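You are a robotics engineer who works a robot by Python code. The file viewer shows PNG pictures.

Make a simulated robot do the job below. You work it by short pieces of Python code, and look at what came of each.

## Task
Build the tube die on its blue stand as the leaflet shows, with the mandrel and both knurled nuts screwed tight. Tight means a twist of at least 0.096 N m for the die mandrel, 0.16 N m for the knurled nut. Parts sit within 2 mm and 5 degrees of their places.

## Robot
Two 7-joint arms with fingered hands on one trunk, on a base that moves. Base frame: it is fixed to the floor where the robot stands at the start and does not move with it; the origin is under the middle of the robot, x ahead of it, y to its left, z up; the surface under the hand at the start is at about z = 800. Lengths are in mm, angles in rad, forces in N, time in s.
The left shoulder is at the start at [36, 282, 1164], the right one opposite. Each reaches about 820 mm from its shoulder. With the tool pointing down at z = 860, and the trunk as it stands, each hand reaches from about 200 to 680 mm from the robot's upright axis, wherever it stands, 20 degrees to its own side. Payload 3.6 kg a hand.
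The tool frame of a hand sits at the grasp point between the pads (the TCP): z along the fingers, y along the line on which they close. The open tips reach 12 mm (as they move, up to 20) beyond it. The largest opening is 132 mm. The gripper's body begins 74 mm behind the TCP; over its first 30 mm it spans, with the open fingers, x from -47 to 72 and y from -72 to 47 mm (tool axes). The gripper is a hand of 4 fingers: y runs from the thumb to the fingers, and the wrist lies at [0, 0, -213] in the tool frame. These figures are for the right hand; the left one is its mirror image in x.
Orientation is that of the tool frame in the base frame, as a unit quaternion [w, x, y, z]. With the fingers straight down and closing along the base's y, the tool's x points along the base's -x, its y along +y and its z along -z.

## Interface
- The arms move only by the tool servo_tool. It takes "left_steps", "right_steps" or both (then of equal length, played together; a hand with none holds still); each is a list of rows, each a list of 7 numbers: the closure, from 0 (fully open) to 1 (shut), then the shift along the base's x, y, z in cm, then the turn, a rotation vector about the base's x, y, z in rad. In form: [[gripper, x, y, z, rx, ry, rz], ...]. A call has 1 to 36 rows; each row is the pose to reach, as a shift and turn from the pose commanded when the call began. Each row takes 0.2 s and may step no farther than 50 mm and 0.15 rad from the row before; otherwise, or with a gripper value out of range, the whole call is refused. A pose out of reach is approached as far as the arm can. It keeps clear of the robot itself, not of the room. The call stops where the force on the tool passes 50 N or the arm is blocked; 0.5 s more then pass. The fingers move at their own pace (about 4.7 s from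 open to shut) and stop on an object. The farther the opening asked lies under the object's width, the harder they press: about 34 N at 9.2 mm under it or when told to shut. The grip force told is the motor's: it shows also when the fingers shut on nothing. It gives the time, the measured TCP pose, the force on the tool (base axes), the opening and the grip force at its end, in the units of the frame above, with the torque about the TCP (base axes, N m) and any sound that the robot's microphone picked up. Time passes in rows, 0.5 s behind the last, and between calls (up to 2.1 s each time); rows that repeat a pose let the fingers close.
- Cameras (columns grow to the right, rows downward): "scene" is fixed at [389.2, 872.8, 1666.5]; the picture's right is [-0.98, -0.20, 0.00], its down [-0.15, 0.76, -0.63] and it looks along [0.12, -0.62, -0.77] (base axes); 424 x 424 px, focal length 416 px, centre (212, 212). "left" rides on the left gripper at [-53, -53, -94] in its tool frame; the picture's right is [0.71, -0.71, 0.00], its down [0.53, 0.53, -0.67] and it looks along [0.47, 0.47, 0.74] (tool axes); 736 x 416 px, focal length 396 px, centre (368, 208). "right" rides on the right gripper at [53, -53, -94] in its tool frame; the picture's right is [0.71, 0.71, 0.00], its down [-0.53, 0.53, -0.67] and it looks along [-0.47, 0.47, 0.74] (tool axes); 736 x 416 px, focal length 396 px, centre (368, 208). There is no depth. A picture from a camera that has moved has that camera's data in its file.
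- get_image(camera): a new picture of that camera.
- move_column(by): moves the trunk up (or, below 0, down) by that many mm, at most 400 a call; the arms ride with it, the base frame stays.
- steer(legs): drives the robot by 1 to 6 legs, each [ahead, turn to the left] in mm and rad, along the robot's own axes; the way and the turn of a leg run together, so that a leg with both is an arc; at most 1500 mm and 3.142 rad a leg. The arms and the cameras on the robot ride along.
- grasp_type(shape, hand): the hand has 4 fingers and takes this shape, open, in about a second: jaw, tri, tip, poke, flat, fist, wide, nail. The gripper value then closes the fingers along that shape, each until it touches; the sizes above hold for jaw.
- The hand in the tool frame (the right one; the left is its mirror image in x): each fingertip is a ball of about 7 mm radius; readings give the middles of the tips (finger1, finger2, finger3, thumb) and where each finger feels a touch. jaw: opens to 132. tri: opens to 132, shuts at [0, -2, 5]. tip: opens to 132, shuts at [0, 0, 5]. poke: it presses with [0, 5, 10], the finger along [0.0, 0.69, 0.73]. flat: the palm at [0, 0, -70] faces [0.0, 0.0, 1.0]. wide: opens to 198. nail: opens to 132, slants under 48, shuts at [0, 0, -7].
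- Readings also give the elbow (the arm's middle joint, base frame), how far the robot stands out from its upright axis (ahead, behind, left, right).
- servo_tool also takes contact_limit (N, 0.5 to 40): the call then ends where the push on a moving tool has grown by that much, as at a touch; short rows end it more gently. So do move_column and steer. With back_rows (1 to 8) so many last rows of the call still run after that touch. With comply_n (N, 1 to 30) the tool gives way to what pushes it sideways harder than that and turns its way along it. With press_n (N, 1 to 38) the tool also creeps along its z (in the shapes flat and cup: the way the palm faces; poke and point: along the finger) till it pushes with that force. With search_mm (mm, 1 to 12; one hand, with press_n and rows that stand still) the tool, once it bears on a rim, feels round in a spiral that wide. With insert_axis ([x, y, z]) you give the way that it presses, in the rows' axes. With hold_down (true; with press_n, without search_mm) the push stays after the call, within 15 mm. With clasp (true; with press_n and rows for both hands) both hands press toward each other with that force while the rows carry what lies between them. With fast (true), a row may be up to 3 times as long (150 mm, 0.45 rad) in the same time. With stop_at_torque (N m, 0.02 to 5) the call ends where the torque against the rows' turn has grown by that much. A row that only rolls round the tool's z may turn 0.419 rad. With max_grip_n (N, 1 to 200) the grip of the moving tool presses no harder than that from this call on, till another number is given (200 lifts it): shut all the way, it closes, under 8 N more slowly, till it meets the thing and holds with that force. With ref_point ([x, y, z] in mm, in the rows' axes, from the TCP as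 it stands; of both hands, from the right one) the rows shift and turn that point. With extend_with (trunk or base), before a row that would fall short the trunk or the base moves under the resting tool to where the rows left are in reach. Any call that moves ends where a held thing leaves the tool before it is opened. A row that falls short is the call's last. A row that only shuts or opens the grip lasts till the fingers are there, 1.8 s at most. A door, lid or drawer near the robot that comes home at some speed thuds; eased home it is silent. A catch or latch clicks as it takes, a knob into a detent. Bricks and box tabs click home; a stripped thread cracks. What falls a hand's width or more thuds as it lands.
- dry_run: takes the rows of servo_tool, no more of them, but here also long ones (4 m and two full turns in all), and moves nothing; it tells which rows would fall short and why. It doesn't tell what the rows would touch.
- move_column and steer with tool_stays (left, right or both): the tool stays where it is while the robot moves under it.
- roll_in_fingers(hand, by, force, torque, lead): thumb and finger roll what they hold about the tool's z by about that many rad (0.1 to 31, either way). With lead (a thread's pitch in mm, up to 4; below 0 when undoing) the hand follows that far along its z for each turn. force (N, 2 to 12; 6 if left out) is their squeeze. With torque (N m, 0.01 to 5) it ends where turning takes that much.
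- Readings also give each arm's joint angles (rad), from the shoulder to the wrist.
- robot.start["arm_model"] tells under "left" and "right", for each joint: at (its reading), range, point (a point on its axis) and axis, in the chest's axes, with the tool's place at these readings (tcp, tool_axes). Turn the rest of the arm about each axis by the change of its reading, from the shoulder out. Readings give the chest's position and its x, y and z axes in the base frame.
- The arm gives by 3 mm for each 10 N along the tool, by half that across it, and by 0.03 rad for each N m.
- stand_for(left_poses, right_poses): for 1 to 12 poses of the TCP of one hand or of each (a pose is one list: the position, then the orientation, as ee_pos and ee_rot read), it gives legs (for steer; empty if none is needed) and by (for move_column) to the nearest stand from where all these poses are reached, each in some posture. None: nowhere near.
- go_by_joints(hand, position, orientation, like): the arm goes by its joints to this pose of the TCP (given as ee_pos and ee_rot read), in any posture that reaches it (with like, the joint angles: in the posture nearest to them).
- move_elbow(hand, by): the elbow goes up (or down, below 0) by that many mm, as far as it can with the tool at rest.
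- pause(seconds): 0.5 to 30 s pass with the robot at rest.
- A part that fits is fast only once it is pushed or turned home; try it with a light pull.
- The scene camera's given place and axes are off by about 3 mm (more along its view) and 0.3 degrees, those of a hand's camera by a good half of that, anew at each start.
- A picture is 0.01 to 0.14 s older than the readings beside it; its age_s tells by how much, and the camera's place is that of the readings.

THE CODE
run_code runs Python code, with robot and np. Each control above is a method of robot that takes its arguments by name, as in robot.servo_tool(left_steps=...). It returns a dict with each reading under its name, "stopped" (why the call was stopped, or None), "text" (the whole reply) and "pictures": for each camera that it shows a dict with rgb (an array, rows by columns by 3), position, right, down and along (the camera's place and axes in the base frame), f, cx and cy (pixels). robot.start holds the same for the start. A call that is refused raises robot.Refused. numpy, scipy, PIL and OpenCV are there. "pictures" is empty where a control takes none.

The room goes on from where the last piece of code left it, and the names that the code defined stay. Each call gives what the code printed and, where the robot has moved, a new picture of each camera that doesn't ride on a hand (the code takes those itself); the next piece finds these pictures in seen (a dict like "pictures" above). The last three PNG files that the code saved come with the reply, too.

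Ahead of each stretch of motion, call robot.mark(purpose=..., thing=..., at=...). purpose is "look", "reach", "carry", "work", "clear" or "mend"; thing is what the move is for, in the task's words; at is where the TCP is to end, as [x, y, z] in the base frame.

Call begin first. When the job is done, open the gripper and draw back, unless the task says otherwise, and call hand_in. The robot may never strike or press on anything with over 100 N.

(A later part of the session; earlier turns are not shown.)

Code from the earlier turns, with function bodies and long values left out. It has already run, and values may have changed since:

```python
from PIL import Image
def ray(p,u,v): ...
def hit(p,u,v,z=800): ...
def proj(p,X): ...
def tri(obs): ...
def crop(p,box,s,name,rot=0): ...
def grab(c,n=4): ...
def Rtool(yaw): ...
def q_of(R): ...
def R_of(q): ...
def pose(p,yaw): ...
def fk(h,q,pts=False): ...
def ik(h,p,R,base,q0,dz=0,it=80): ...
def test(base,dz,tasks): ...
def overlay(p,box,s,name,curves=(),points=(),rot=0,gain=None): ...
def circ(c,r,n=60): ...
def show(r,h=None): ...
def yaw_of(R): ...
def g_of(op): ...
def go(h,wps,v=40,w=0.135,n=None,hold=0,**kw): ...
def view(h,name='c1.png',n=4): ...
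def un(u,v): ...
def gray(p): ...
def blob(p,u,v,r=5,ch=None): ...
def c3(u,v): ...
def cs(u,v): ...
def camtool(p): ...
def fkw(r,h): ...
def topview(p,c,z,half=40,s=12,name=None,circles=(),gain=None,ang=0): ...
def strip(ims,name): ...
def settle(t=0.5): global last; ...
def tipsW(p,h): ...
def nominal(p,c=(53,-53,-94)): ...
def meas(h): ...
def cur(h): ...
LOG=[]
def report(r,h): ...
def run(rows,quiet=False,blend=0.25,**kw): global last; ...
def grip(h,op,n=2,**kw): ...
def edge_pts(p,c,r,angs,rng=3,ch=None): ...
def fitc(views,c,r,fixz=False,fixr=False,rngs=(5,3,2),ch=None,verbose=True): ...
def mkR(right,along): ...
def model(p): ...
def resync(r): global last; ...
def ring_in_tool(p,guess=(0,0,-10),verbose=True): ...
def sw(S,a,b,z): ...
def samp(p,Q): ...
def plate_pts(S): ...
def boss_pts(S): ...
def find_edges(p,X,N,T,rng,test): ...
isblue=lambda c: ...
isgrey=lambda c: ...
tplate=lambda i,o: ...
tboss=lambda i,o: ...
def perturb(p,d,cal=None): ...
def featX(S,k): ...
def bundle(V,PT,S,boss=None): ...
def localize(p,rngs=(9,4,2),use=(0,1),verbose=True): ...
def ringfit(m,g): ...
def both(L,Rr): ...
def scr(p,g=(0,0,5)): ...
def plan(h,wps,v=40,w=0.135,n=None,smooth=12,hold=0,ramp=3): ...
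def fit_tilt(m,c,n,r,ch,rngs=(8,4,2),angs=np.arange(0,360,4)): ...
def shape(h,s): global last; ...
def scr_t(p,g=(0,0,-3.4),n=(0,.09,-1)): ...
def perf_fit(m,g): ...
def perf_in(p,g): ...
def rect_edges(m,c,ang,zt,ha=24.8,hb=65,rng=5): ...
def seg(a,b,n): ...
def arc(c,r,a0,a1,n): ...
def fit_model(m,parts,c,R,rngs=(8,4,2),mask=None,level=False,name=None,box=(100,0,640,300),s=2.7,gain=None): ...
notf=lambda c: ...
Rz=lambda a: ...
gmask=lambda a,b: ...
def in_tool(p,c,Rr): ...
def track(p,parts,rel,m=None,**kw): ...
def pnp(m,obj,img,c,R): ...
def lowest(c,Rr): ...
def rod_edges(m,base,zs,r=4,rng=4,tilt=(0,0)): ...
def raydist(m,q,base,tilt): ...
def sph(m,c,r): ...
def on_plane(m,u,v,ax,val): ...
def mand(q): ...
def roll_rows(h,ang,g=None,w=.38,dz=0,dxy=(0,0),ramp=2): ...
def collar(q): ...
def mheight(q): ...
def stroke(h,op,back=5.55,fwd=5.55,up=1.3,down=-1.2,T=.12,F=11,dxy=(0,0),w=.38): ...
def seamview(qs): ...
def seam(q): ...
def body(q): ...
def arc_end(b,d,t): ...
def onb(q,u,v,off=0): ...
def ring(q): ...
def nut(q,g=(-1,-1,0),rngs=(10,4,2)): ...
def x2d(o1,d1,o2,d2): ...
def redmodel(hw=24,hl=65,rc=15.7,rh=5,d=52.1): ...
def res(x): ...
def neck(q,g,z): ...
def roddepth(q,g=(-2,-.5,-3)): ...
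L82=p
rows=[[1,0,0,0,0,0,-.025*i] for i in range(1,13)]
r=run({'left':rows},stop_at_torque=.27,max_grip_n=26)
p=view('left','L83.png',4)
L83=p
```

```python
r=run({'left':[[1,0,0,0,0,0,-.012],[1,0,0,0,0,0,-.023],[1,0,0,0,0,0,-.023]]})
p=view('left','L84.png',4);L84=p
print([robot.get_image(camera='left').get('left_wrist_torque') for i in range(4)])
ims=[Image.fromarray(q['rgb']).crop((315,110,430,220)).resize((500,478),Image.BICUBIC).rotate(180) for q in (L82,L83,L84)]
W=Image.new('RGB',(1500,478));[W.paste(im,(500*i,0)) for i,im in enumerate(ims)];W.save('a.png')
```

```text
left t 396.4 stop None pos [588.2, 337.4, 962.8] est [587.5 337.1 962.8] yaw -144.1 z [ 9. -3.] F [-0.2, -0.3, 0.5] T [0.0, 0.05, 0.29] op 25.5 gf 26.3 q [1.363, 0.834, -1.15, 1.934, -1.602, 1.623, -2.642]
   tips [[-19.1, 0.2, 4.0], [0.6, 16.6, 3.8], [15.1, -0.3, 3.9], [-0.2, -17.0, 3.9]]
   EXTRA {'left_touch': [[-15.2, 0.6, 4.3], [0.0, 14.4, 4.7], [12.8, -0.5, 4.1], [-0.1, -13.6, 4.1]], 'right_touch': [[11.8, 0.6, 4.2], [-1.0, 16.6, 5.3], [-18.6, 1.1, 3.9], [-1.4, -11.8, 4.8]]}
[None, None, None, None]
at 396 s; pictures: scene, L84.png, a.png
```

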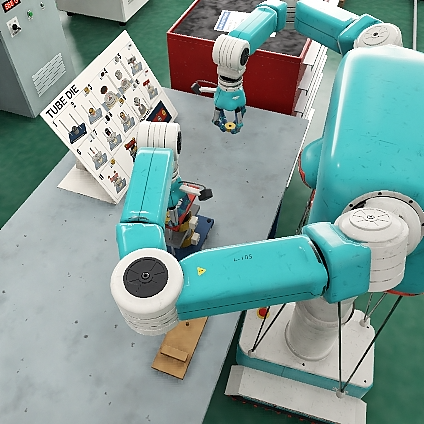

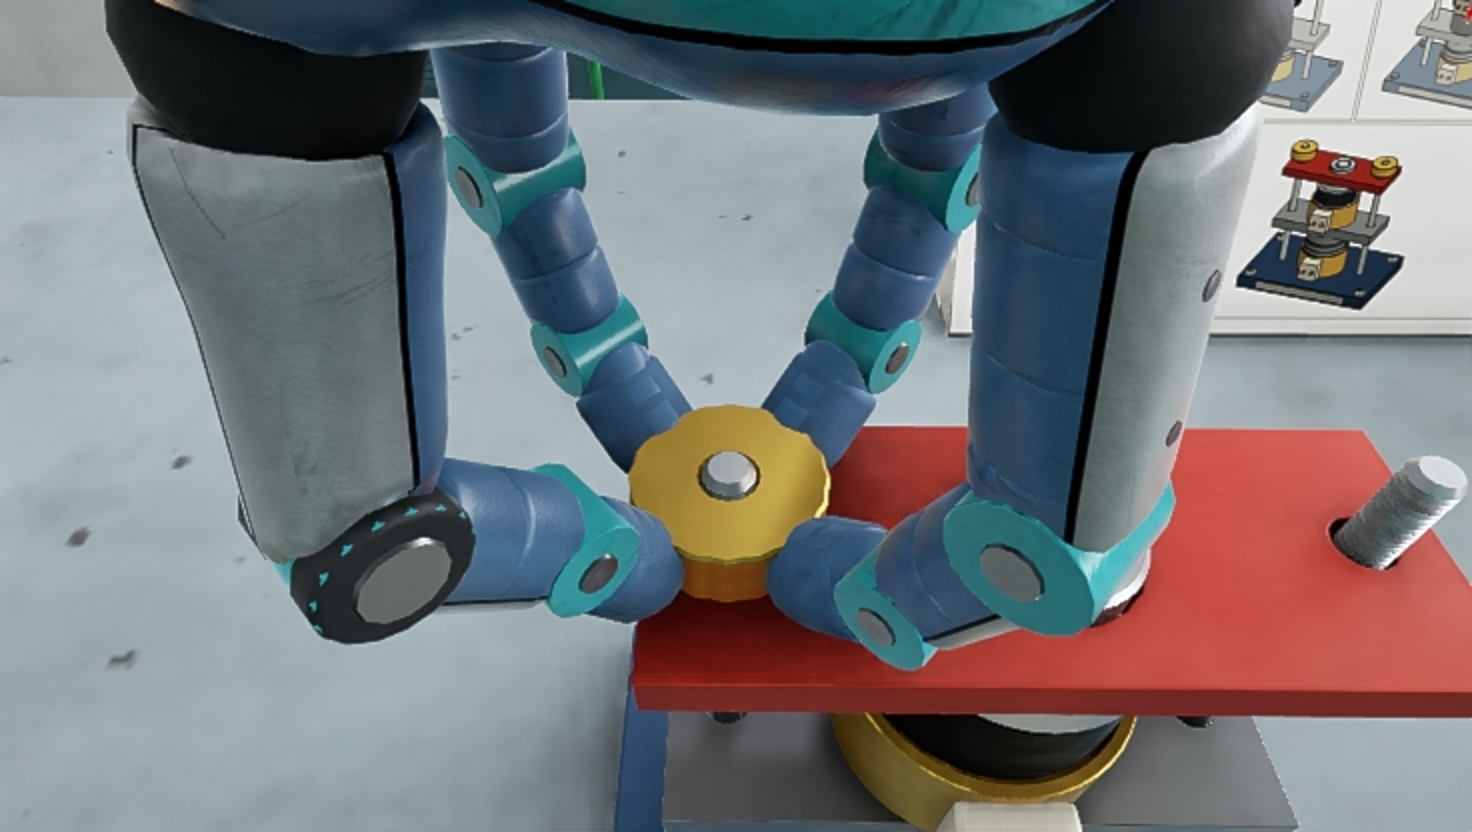

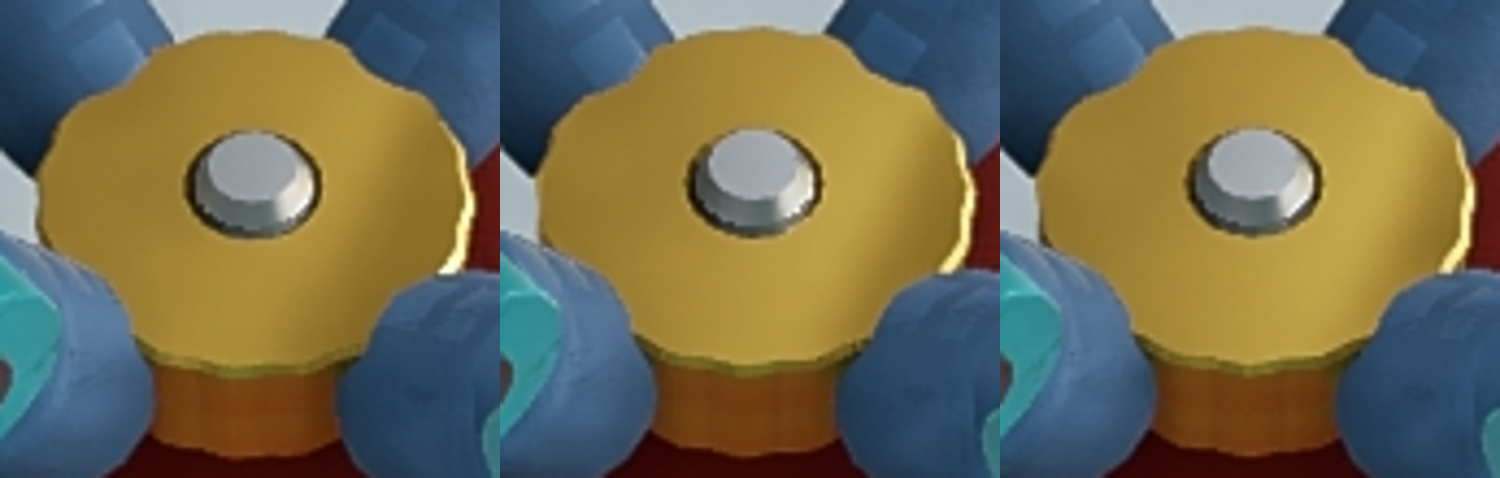

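```python
e=cur('left')[0];g=g_of(40)
robot.mark(purpose='carry',thing='knurled nut',at=[570,234,968])
Lr=plan('left',[(e+[0,0,28],None,40),((595,400,1005),-130,50),((620,570,1010),-90,80)],v=[16,32,36],w=.14)
for row in Lr: row[0]=min(row[0],g)
Lr=[[g,0,0,0,0,0,0]]+Lr
Rr=plan('right',[((528,30,975),139,None),((562,200,1000),149,None),((570,234,998),149,None),((570,234,988),149,None)],v=[11,20,14,7],w=.1)
B=both(Lr,Rr);t=robot.dry_run(left_steps=B['left'],right_steps=B['right'])['text'];print(len(Lr),len(Rr),t[:300])
if t.startswith('every'):
    r=run(B);print(r["right joints allow a turn about the tool's z of"])
    p=view('right','R52.png',4);R52=p;a=nut(p,(-.5,.2,-1))
    crop(p,(270,30,450,250),6,'a.png',180)
```

```text
13 22 every row is in reach
left fingertips at the last pose, as now bent (base frame): [[621.0, 551.0, 1007.0], [638.0, 570.0, 1007.0], [621.0, 586.0, 1007.0], [604.0, 570.0, 1007.0]]
right fingertips at the last pose, as now bent (base frame): [[583.0, 226.0, 983.0], [560.0, 217.0, 982.0], [552.0, 245.0
left t 401.3 stop None pos [620.1, 571.1, 1012.3] est [ 620.   570.3 1010.6] yaw -90.3 z [1. 4.] F [-0.9, -0.4, -0.4] T [0.0, 0.0, 0.01] op 79.4 gf 0.0 q [1.199, 1.44, -0.998, 1.892, -1.438, 1.621, -2.332]
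   tips [[-46.6, -0.1, 4.8], [0.4, 46.0, 4.8], [46.2, 0.1, 4.8], [-0.5, -46.2, 5.1]]
   EXTRA {'right_touch': [[11.3, 1.3, 4.2], [-0.8, 16.7, 5.1], [-18.4, 0.4, 3.8], [-0.4, -12.2, 5.1]]}
right t 401.3 stop None pos [569.0, 234.3, 987.7] est [569.8 234.1 987.9] yaw 148.7 z [1. 2.] F [-0.2, 0.0, -0.3] T [-0.01, -0.01, 0.0] op 23.6 gf 22.2 q [1.569, 0.283, -1.155, 1.501, 1.531, -1.682, -2.738]
   tips [[14.7, -0.3, 3.5], [-0.7, 19.7, 5.4], [-21.1, -0.1, 3.5], [0.5, -16.0, 4.9]]
   EXTRA {'right_touch': [[11.3, 1.3, 4.2], [-0.8, 16.7, 5.1], [-18.4, 0.4, 3.8], [-0.4, -12.2, 5.1]]}
[5.76, -0.175]
nut top [569.3  234.37 989.61  14.85] [-0.53 -0.02 -1.68]
at 401 s; pictures: scene, R52.png, a.png
```

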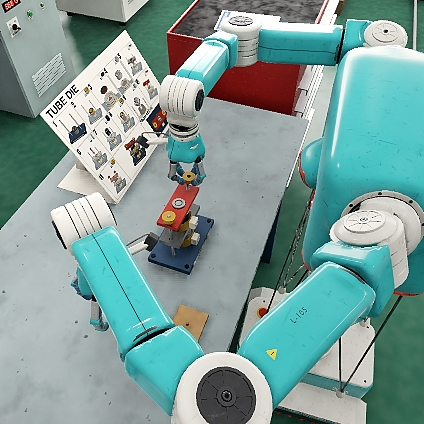

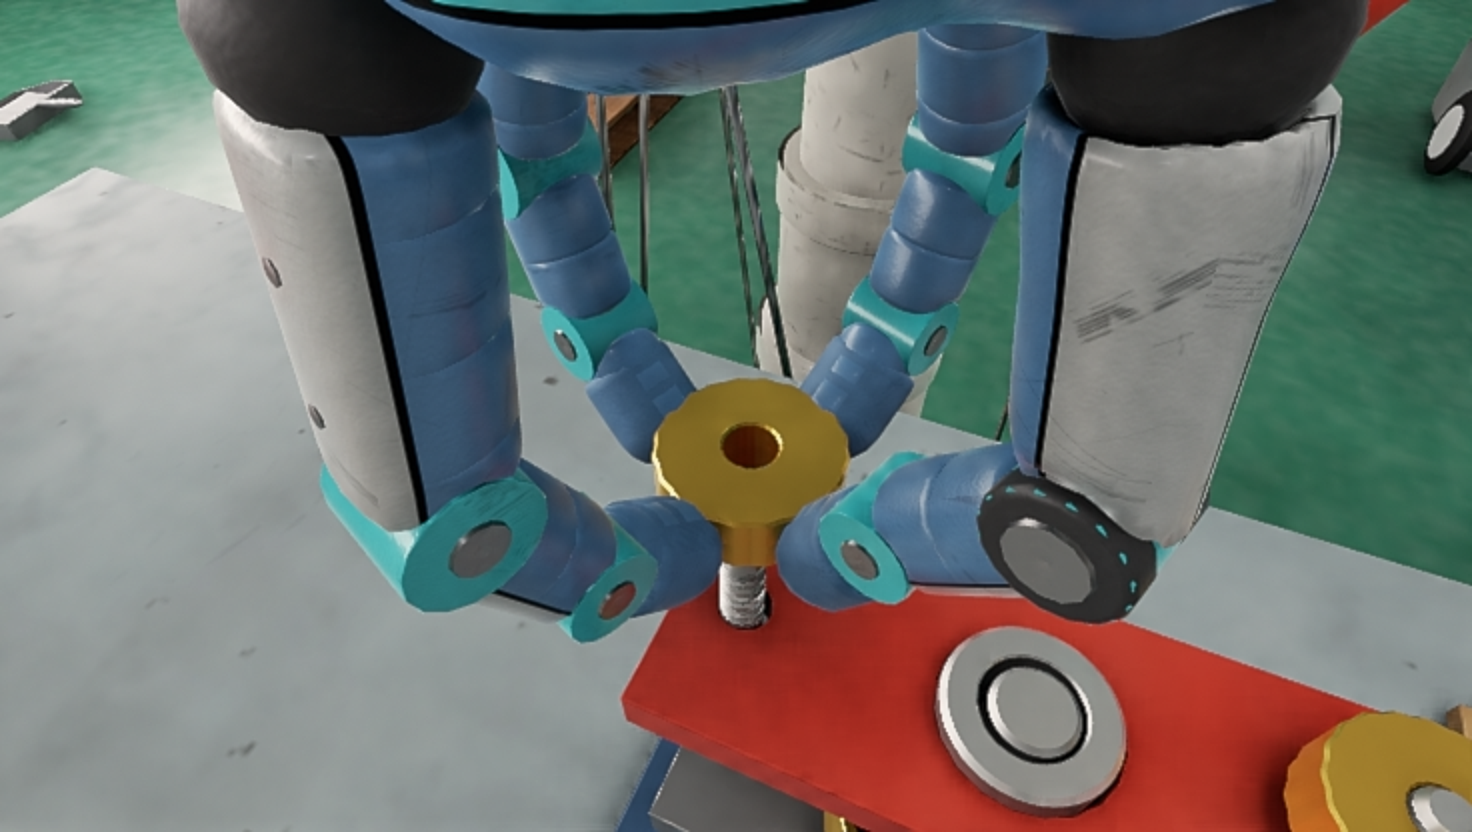

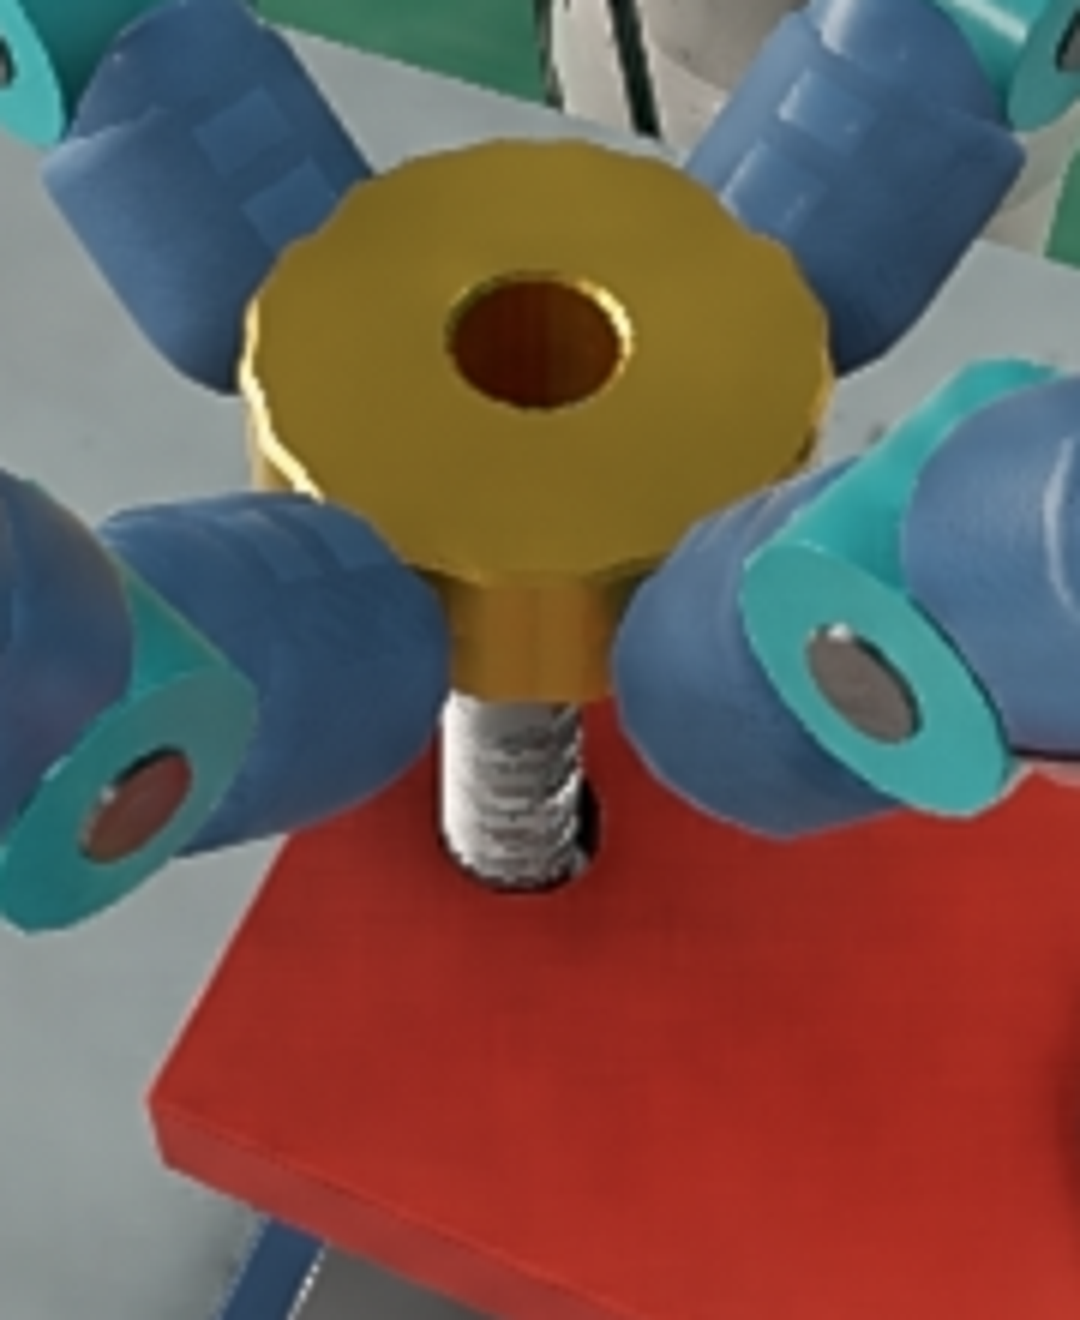

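```python
m=model(R52);U=lambda x,y:(450-x/6,250-y/6)
cd=(m['position']-a[:3])*[1,1,0];cd/=np.linalg.norm(cd)
for z in (947,948.5,950):
    rod=hit(m,*U(512,882),z)-4*cd;hole=hit(m,*U(519,893),z)-5*cd;c_=hit(m,*U(148,1101),z)
    n_=fitc([(m,np.arange(100,261,4))],hit(m,*un(1033,712),z+3),15,fixz=True,rngs=(5,1.5),verbose=False)
    r2=hit(m,*un(1448,812),z+18)
    print(z,'rod',rod.round(2),'hole',hole.round(2),n_.round(2),np.linalg.norm(hole[:2]-n_[:2]).round(2),np.linalg.norm(hole-c_).round(2),np.linalg.norm(c_[:2]-n_[:2]).round(2),np.linalg.norm((r2-rod)[:2]).round(2))
print('bore',hit(m,*U(540,343),a[2]+.3),'disc bottom',hit(m,*U(535,702),a[2]-11.5)-14.85*cd)
```

```text
947 rod [572.55 234.4  947.  ] hole [572.19 234.79 947.  ] [581.08 286.2  950.    15.25] 52.17 28.21 69.49 104.65
948.5 rod [573.3  234.57 948.5 ] hole [572.93 234.95 948.5 ] [581.79 285.79 951.5   15.08] 51.61 27.94 68.72 103.37
950 rod [574.05 234.74 950.  ] hole [573.67 235.11 950.  ] [582.52 285.37 953.    14.92] 51.04 27.66 67.92 102.09
bore [568.93 234.44 989.91] disc bottom [567.67 234.41 978.11]
at 401 s; pictures: none, as the robot has not moved
```

```python
e=cur('right')[0];t_=e[:2]+[3.6,0.05]
r=go('right',[(np.r_[t_,984.5],None,None),(np.r_[t_,977],None,None),(np.r_[t_,964],None,None)],v=[1.8,1.8,2.5],contact_limit=3)
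p=view('right','R53.png',4);R53=p;a=nut(p,(-.5,.2,-1));m=model(p)
n_=fitc([(m,np.arange(100,261,4))],[581.3,286.1,950.5],15.19,fixr=True,rngs=(6,3,1.5));print('rod',n_[:2]-[8.5,51.6])
n_=fitc([(m,np.arange(100,261,4))],[581.3,286.1,950.5],15.19,fixz=True,rngs=(6,3,1.5));print('rod',n_[:2]-[8.5,51.6])
```

```text
right t 404.7 stop stopped in row 14 (right hand): the force on the tool changed by as much as was asked; the commanded pose now lies on the row's line, as far along as the tool got pos [574.3, 234.1, 967.5] est [573.6 234.1 967.5] yaw 148.7 z [1. 2.] F [-0.5, 0.8, -0.3] T [-0.03, 0.03, 0.01] op 23.7 gf 21.6 q [1.541, 0.272, -1.18, 1.482, 1.499, -1.656, -2.756]
   tips [[14.7, -0.3, 3.5], [-0.7, 19.7, 5.4], [-21.1, -0.1, 3.5], [0.2, -15.3, 3.9]]
   EXTRA {'right_touch': [[11.5, 1.3, 4.3], [-0.3, 16.3, 4.8], [-18.1, 0.9, 3.9], [-2.0, -11.7, 3.8]], 'stopped in row 14 (right hand)': "the force on the tool changed by as much as was asked; the commanded pose now lies on the row's line, as far along as the tool got"}
nut top [572.89 234.38 969.07  14.85] [-0.74  0.13 -1.57]
fit [581.36 285.66 950.67  15.19] med 0.14 n 22
rod [572.86 234.06]
fit [581.26 285.71 950.5   15.21] med 0.14 n 22
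rod [572.76 234.11]
at 405 s; pictures: scene, R53.png
```

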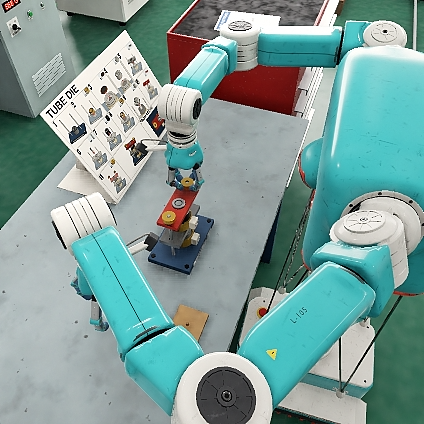

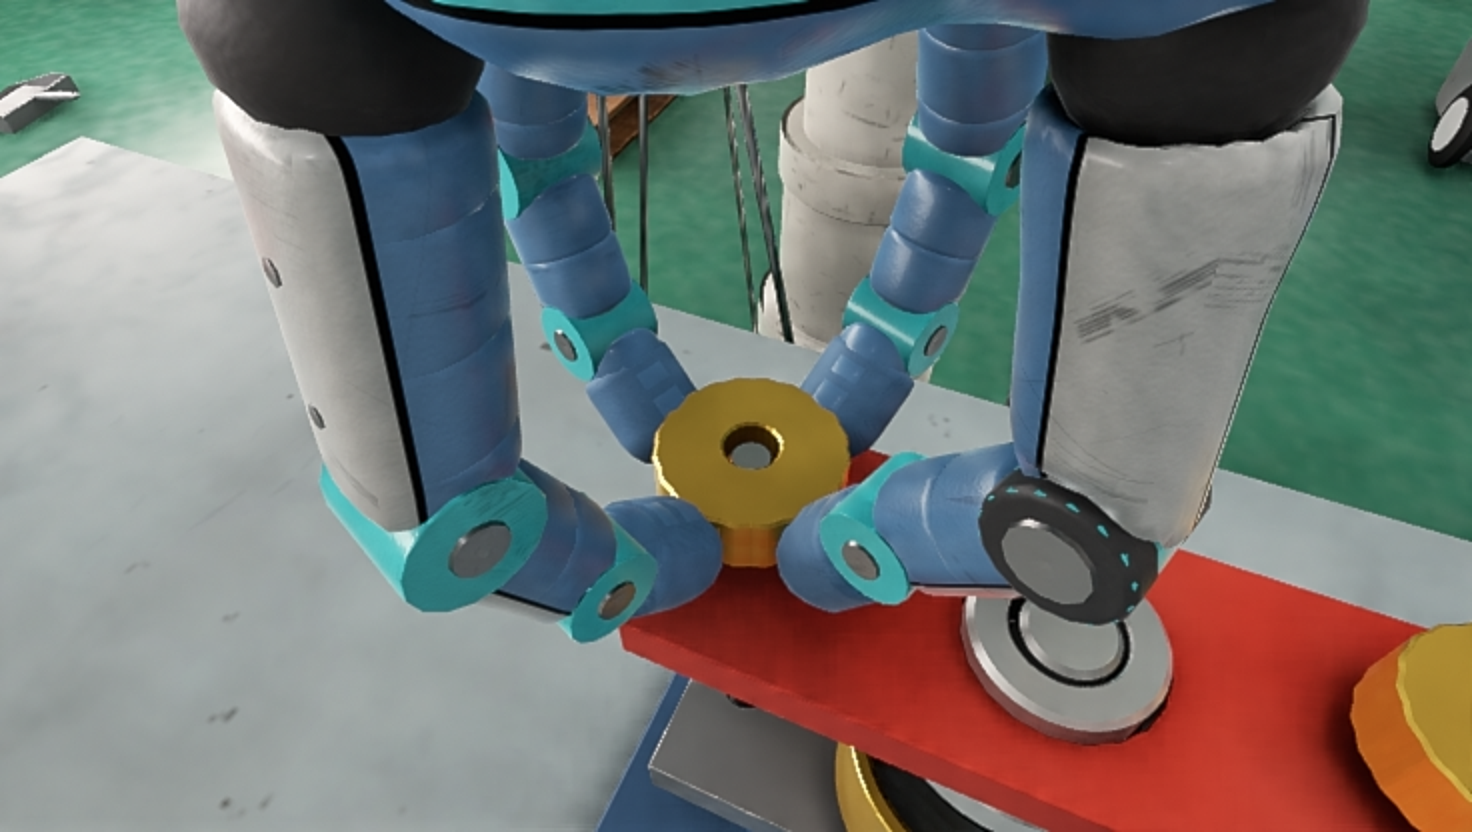

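```python
robot.mark(purpose='work',thing='knurled nut',at=[573.3,234.1,963])
r=run({'right':roll_rows('right',-5.6,1,w=.38,dxy=(-.6,0))},press_n=2.5,stop_at_torque=.15,max_grip_n=14)
print(r["right joints allow a turn about the tool's z of"])
p=view('right','R54.png',4);R54=p
try: z=roddepth(p,(-.5,.2,-1.5))
except Exception as ex: print(ex)
```

```text
right t 408.7 stop None pos [573.1, 236.0, 967.1] est [573.  234.6 967.1] yaw -171.9 z [-8. -3.] F [0.7, 5.3, 2.3] T [0.02, -0.01, 0.0] op 24.0 gf 14.0 q [1.279, 0.089, -0.824, 1.466, 1.124, -1.997, 2.749]
   tips [[16.0, 0.1, 3.9], [-0.7, 19.7, 5.4], [-21.5, -0.3, 4.7], [-0.7, -15.3, 5.4]]
   EXTRA {'right_touch': [[12.0, 2.0, 4.0], [-1.7, 15.5, 4.7], [-18.4, 1.5, 5.2], [-2.4, -13.3, 4.6]]}
[0.175, -5.76]
nut top [572.29 234.65 968.54  14.85] [-0.72 -0.17 -1.44]
  rod tip over nut top -1.09 (n 220)
at 409 s; pictures: scene, R54.png
```

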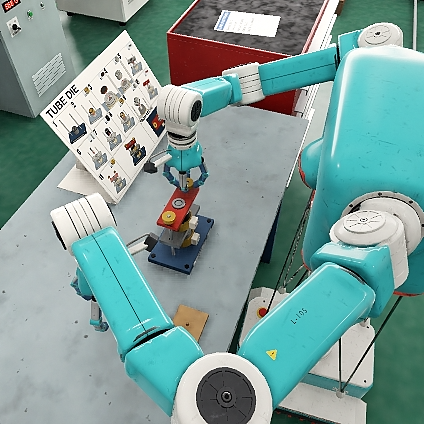

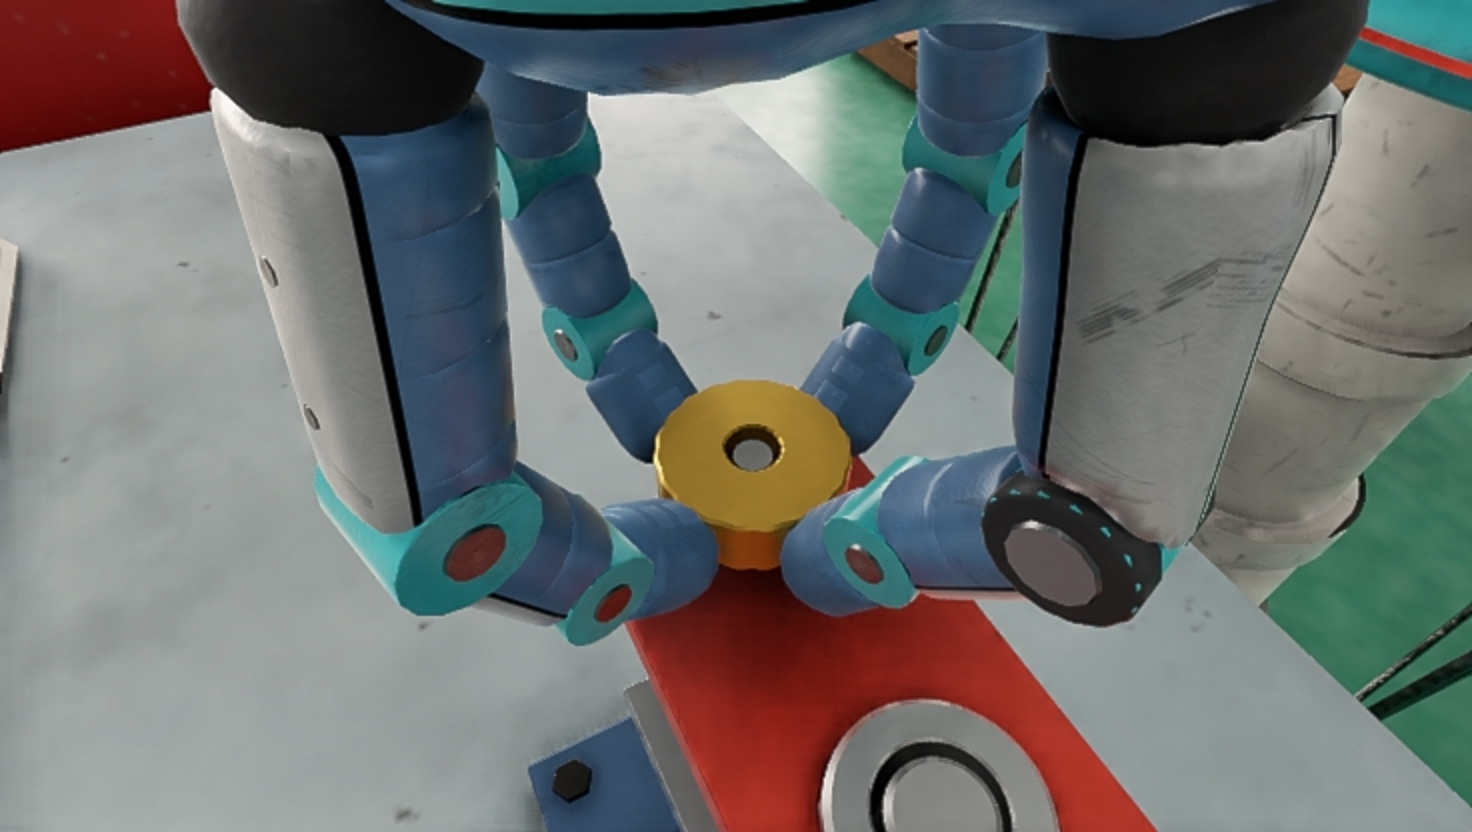

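```python
back=5.6;up=.8;dxy=(0,.3)
for i in range(3):
    r=stroke('right',36,back,5.2,up=up,down=-1.0,T=.2,F=16,dxy=dxy,w=.38 if i<2 else .33)
    p=view('right','R55.png',4);R55=p
    try: z=roddepth(p,(-.5,.2,-1.5))
    except Exception as ex: print(ex)
    a=nut(p,(-.5,.2,-1.5));zt=p['ee'][1].inv().apply(a[:3]-p['ee'][0])[2]
    F=np.array(r['right_ft_force']);back=5.2;up=float(np.clip(-2.5-zt,-1,1.5));dxy=np.clip(.15*F[:2],-.6,.6)
    if r['stopped'] or np.linalg.norm(F)>8: break
```

```text
right t 418.5 stop None pos [572.0, 235.9, 965.6] est [572.8 234.9 966.6] yaw -148.9 z [-3.  3.] F [1.2, 2.9, 0.6] T [0.01, 0.01, -0.02] op 24.5 gf 16.2 q [1.485, 0.243, -1.115, 1.48, 1.433, -1.716, 2.436]
   tips [[15.0, 0.1, 5.1], [-0.2, 18.6, 4.8], [-22.5, 0.2, 4.8], [0.0, -17.2, 3.9]]
   EXTRA {'right_touch': [[11.0, 1.0, 3.6], [-1.3, 15.1, 5.1], [-17.8, -1.0, 5.3], [-1.8, -14.3, 5.0]]}
[0.524, -5.411]
nut top [571.12 234.89 968.63  14.85] [-1.48 -0.84 -2.07]
  rod tip over nut top -0.33 (n 238)
nut top [571.12 234.89 968.63  14.85] [-1.48 -0.84 -2.07]
right t 427.5 stop None pos [571.3, 236.0, 962.8] est [572.7 235.4 964.3] yaw -148.9 z [-6.  0.] F [-4.2, 3.6, 0.5] T [0.01, 0.06, 0.05] op 23.5 gf 16.3 q [1.477, 0.237, -1.112, 1.477, 1.428, -1.721, 2.435]
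   tips [[16.3, 0.0, 5.1], [0.5, 19.8, 4.4], [-19.9, 0.4, 4.9], [0.2, -16.2, 4.7]]
   EXTRA {'right_touch': [[11.8, -0.6, 4.8], [0.8, 16.0, 5.1], [-16.3, 1.7, 4.9], [-0.8, -11.1, 5.5]]}
[0.524, -5.411]
nut top [572.32 235.28 967.48  14.85] [-0.39 -0.14 -3.15]
  rod tip over nut top 0.70 (n 242)
nut top [572.32 235.28 967.48  14.85] [-0.39 -0.14 -3.15]
right t 437.5 stop None pos [570.3, 235.5, 964.3] est [571.7 235.7 964. ] yaw -148.9 z [-4. -1.] F [-5.2, 1.3, -0.1] T [-0.02, 0.06, 0.04] op 22.5 gf 15.6 q [1.484, 0.241, -1.119, 1.482, 1.435, -1.717, 2.442]
   tips [[16.8, -0.2, 5.6], [0.0, 18.6, 5.0], [-19.1, 0.3, 4.4], [-0.1, -16.0, 4.6]]
   EXTRA {'right_touch': [[12.2, 0.2, 4.8], [-0.2, 15.8, 5.2], [-15.3, 0.7, 4.8], [-0.7, -13.0, 5.1]]}
[0.524, -5.411]
nut top [572.33 236.61 965.76  14.85] [ 0.99 -0.47 -1.78]
  rod tip over nut top 1.70 (n 251)
nut top [572.33 236.61 965.76  14.85] [ 0.99 -0.47 -1.78]
at 437 s; pictures: scene, R55.png
```

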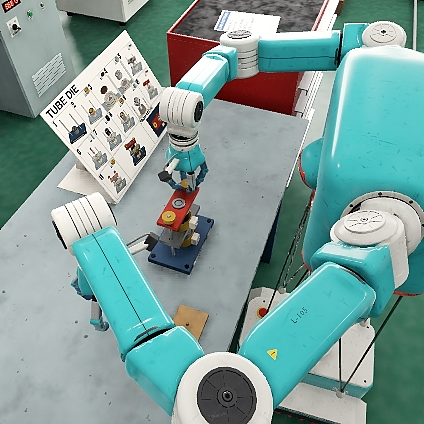

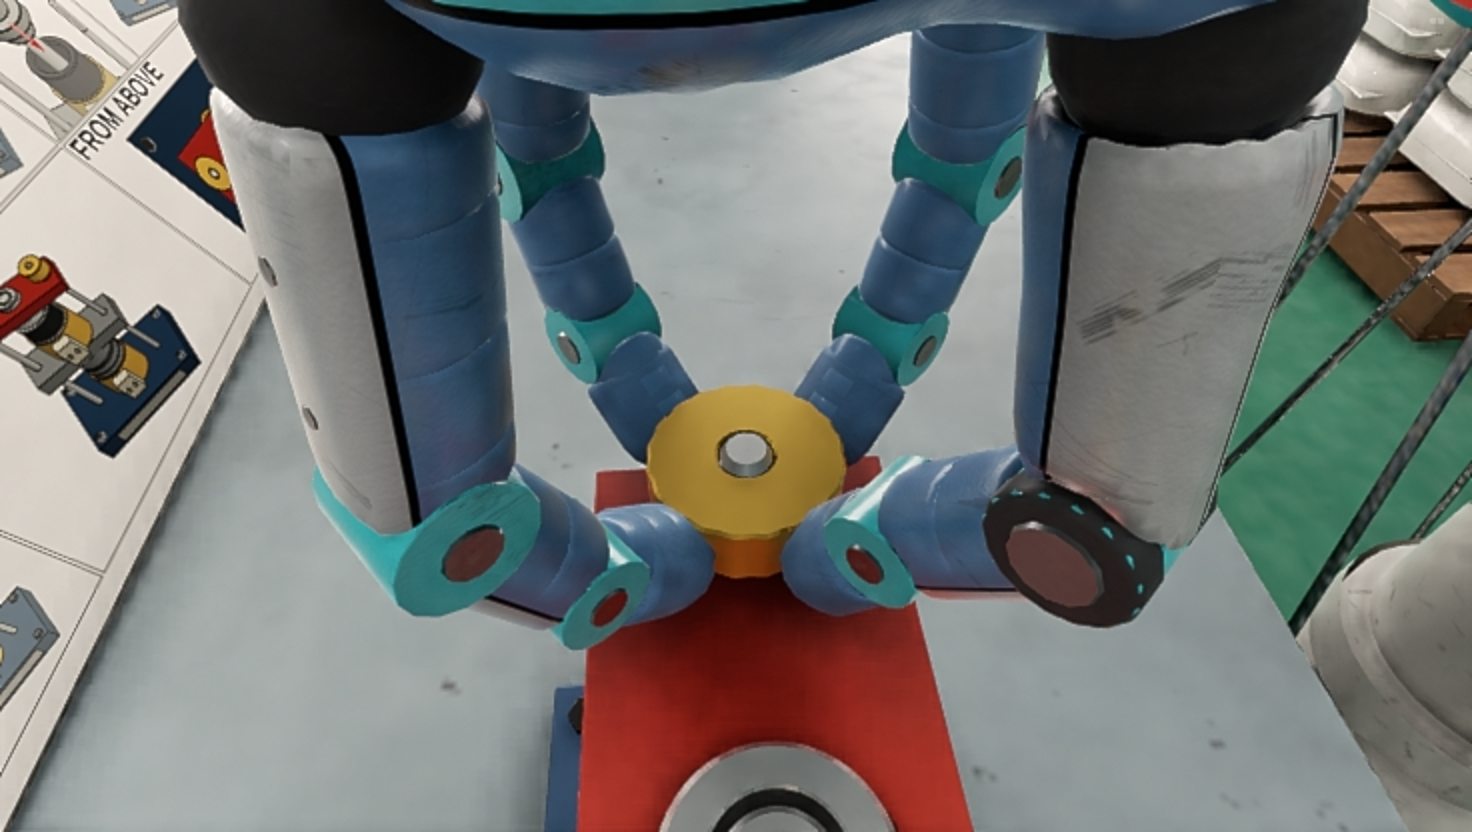

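```python
d=cur('right')[1].apply([1.5,-.5,0]);print(d)
r=stroke('right',36,5.2,5.2,up=-.3,down=-.8,T=.2,F=22,dxy=d[:2]*[1,.5],w=.24)
p=view('right','R56.png',4);R56=p
try: z=roddepth(p,(-.5,.2,-1.5))
except Exception as ex: print(ex)
```

```text
[ 1.03  1.2  -0.01]
   re-sync, err [-8.8  2.5  0. ]
right t 448.2 stop stopped in row 22 (right hand): the torque grew by the amount asked; the commanded pose is now the measured one pos [564.4, 238.3, 961.5] est [564.4 238.3 961.5] yaw -77.5 z [-12.  -8.] F [-3.7, 0.2, 0.8] T [-0.06, -0.03, -0.21] op 24.1 gf 22.4 q [1.508, 0.248, -1.157, 1.491, 1.471, -1.688, 1.211]
   tips [[12.3, 0.1, 4.5], [0.0, 21.2, 4.1], [-22.1, 0.6, 3.9], [-0.7, -12.0, 2.4]]
   EXTRA {'right_touch': [[9.3, 1.1, 4.3], [-1.0, 18.0, 3.6], [-18.8, 0.7, 4.5], [0.0, -8.6, 3.1]], 'stopped in row 22 (right hand)': 'the torque grew by the amount asked; the commanded pose is now the measured one'}
[1.745, -4.189]
nut top [567.02 236.22 965.26  14.85] [-2.62  2.06 -3.77]
  rod tip over nut top 2.13 (n 270)
at 448 s; pictures: scene, R56.png
```

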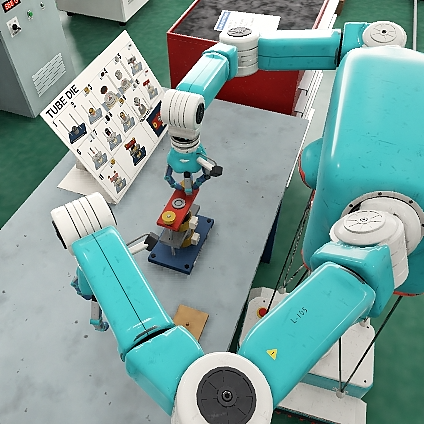

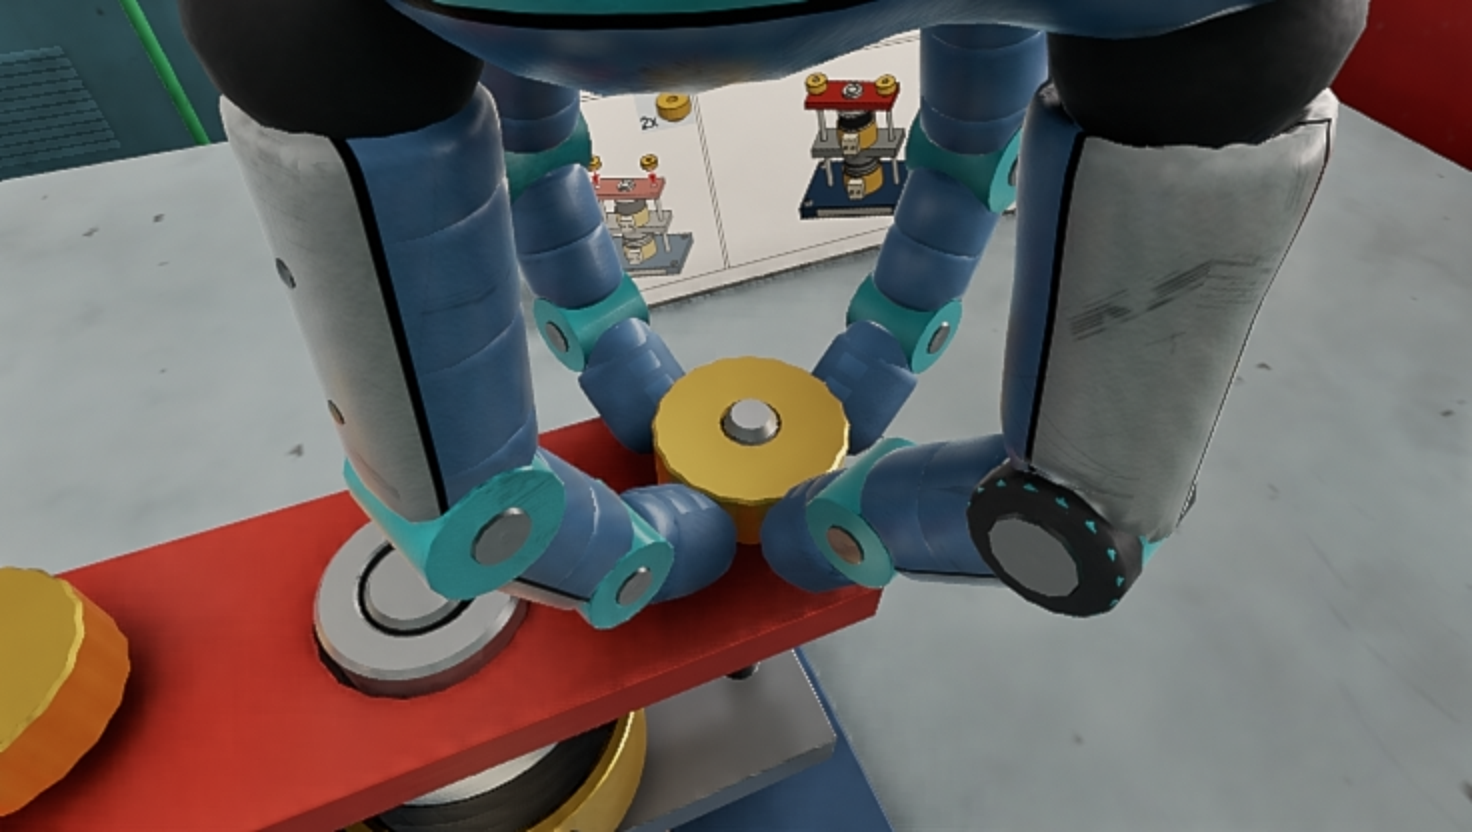

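```python
r=run({'right':[[1,0,0,0,0,0,-.02*i] for i in range(1,21)]},stop_at_torque=.42,max_grip_n=26)
for k in range(3):
    Tz=r['right_wrist_torque'][2]
    if Tz>.23: break
    d=min(.03,(.28-Tz)/6.5)
    r=run({'right':[[1,0,0,0,0,0,-d/2],[1,0,0,0,0,0,-d],[1,0,0,0,0,0,-d]]})
p=view('right','R57.png',4);R57=p
try: z=roddepth(p,(-2.5,2,-3.5))
except Exception as ex: print(ex)
```

```text
right t 450.8 stop stopped in row 7 (right hand): the torque grew by the amount asked; the commanded pose is now the measured one pos [565.2, 239.1, 961.0] est [564.6 238.5 961. ] yaw -83.3 z [-14.  -9.] F [-0.4, 0.3, -0.1] T [-0.05, -0.05, 0.35] op 24.3 gf 26.1 q [1.506, 0.243, -1.152, 1.489, 1.466, -1.693, 1.314]
   tips [[12.3, 0.1, 4.5], [0.0, 21.2, 4.1], [-22.1, 0.6, 3.9], [-0.7, -12.0, 2.4]]
   EXTRA {'right_touch': [[9.7, 1.7, 3.7], [-2.0, 18.8, 4.2], [-19.7, 1.1, 3.4], [-1.5, -7.8, 2.2]], 'stopped in row 7 (right hand)': 'the torque grew by the amount asked; the commanded pose is now the measured one'}
nut top [567.52 235.75 964.94  14.85] [-3.11  2.52 -3.95]
  rod tip over nut top 2.23 (n 267)
at 451 s; pictures: scene, R57.png
```

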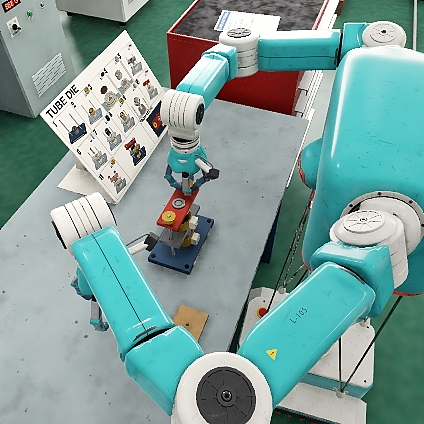

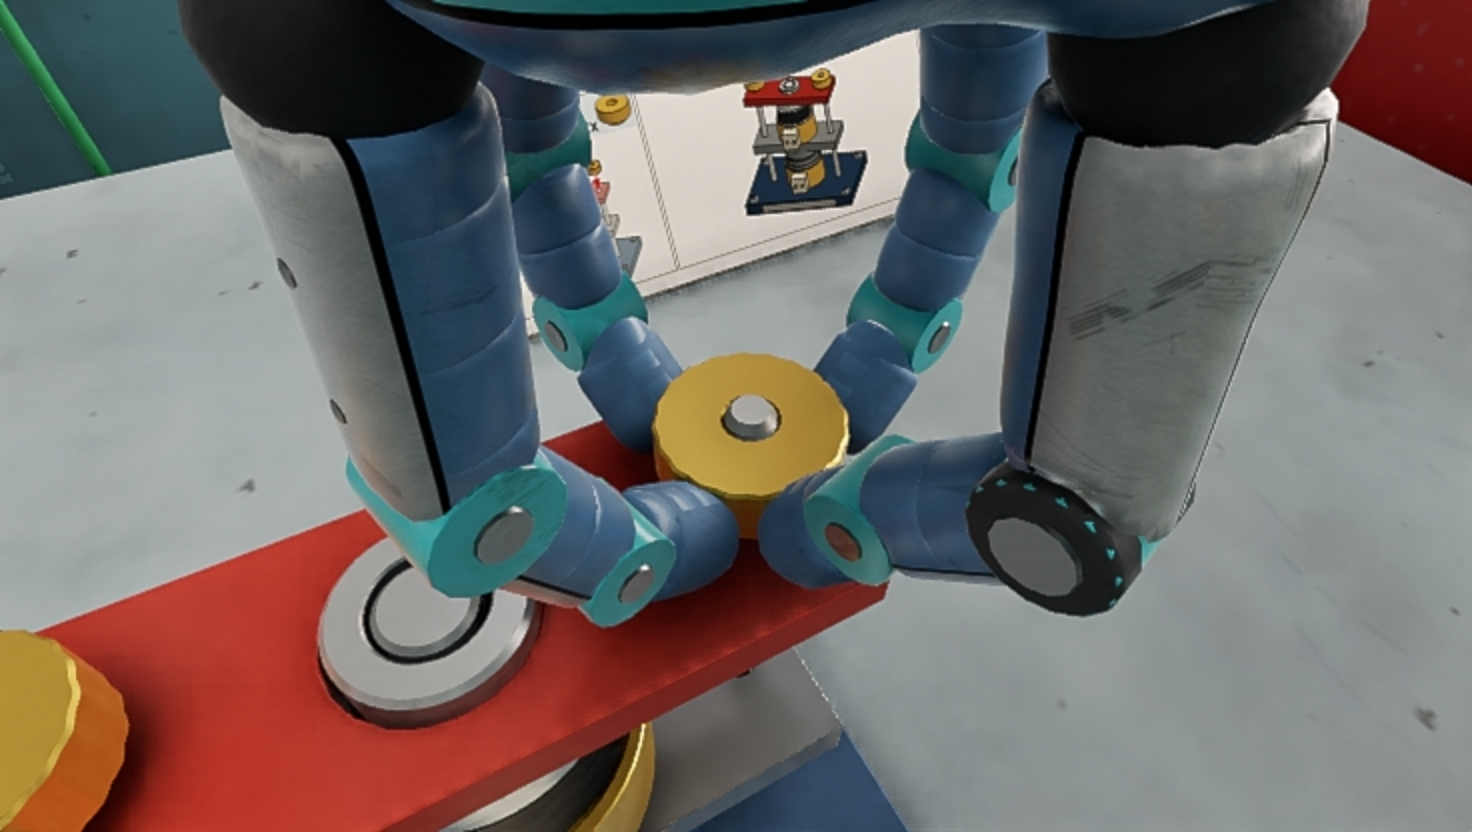

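```python
e=cur('right')[0];g=g_of(42)
robot.mark(purpose='clear',thing='knurled nut',at=[460,150,1010])
rows=plan('right',[(e+[2,-2,26],-83,44),((530,205,1008),-58,70),((460,150,1010),0,110)],v=[14,30,30],w=.14)
for row in rows: row[0]=min(row[0],g)
r=run({'right':[[g,0,0,0,0,0,0]]*2+rows})
p=view('right','R58.png',4);R58=p
S8=grab('scene',4);crop(S8,(135,170,230,285),10,'a.png')
print([(x['clock'],k,v) for x in LOG for k,v in x.items() if k=='heard' or 'sound' in k])
```

```text
right t 455.7 stop None pos [461.3, 148.5, 1010.0] est [ 460.3  149.6 1010. ] yaw -0.6 z [-6. -4.] F [0.4, -0.4, 0.0] T [-0.02, -0.03, 0.03] op 109.5 gf 0.1 q [1.518, 0.571, -1.098, 2.114, 1.669, -1.709, 0.208]
   tips [[61.8, 0.0, 6.1], [-0.1, 61.0, 6.5], [-61.6, 0.1, 5.5], [0.0, -60.8, 5.5]]
[(17.8, 'heard', 'thud')]
at 456 s; pictures: scene, R58.png, a.png
```

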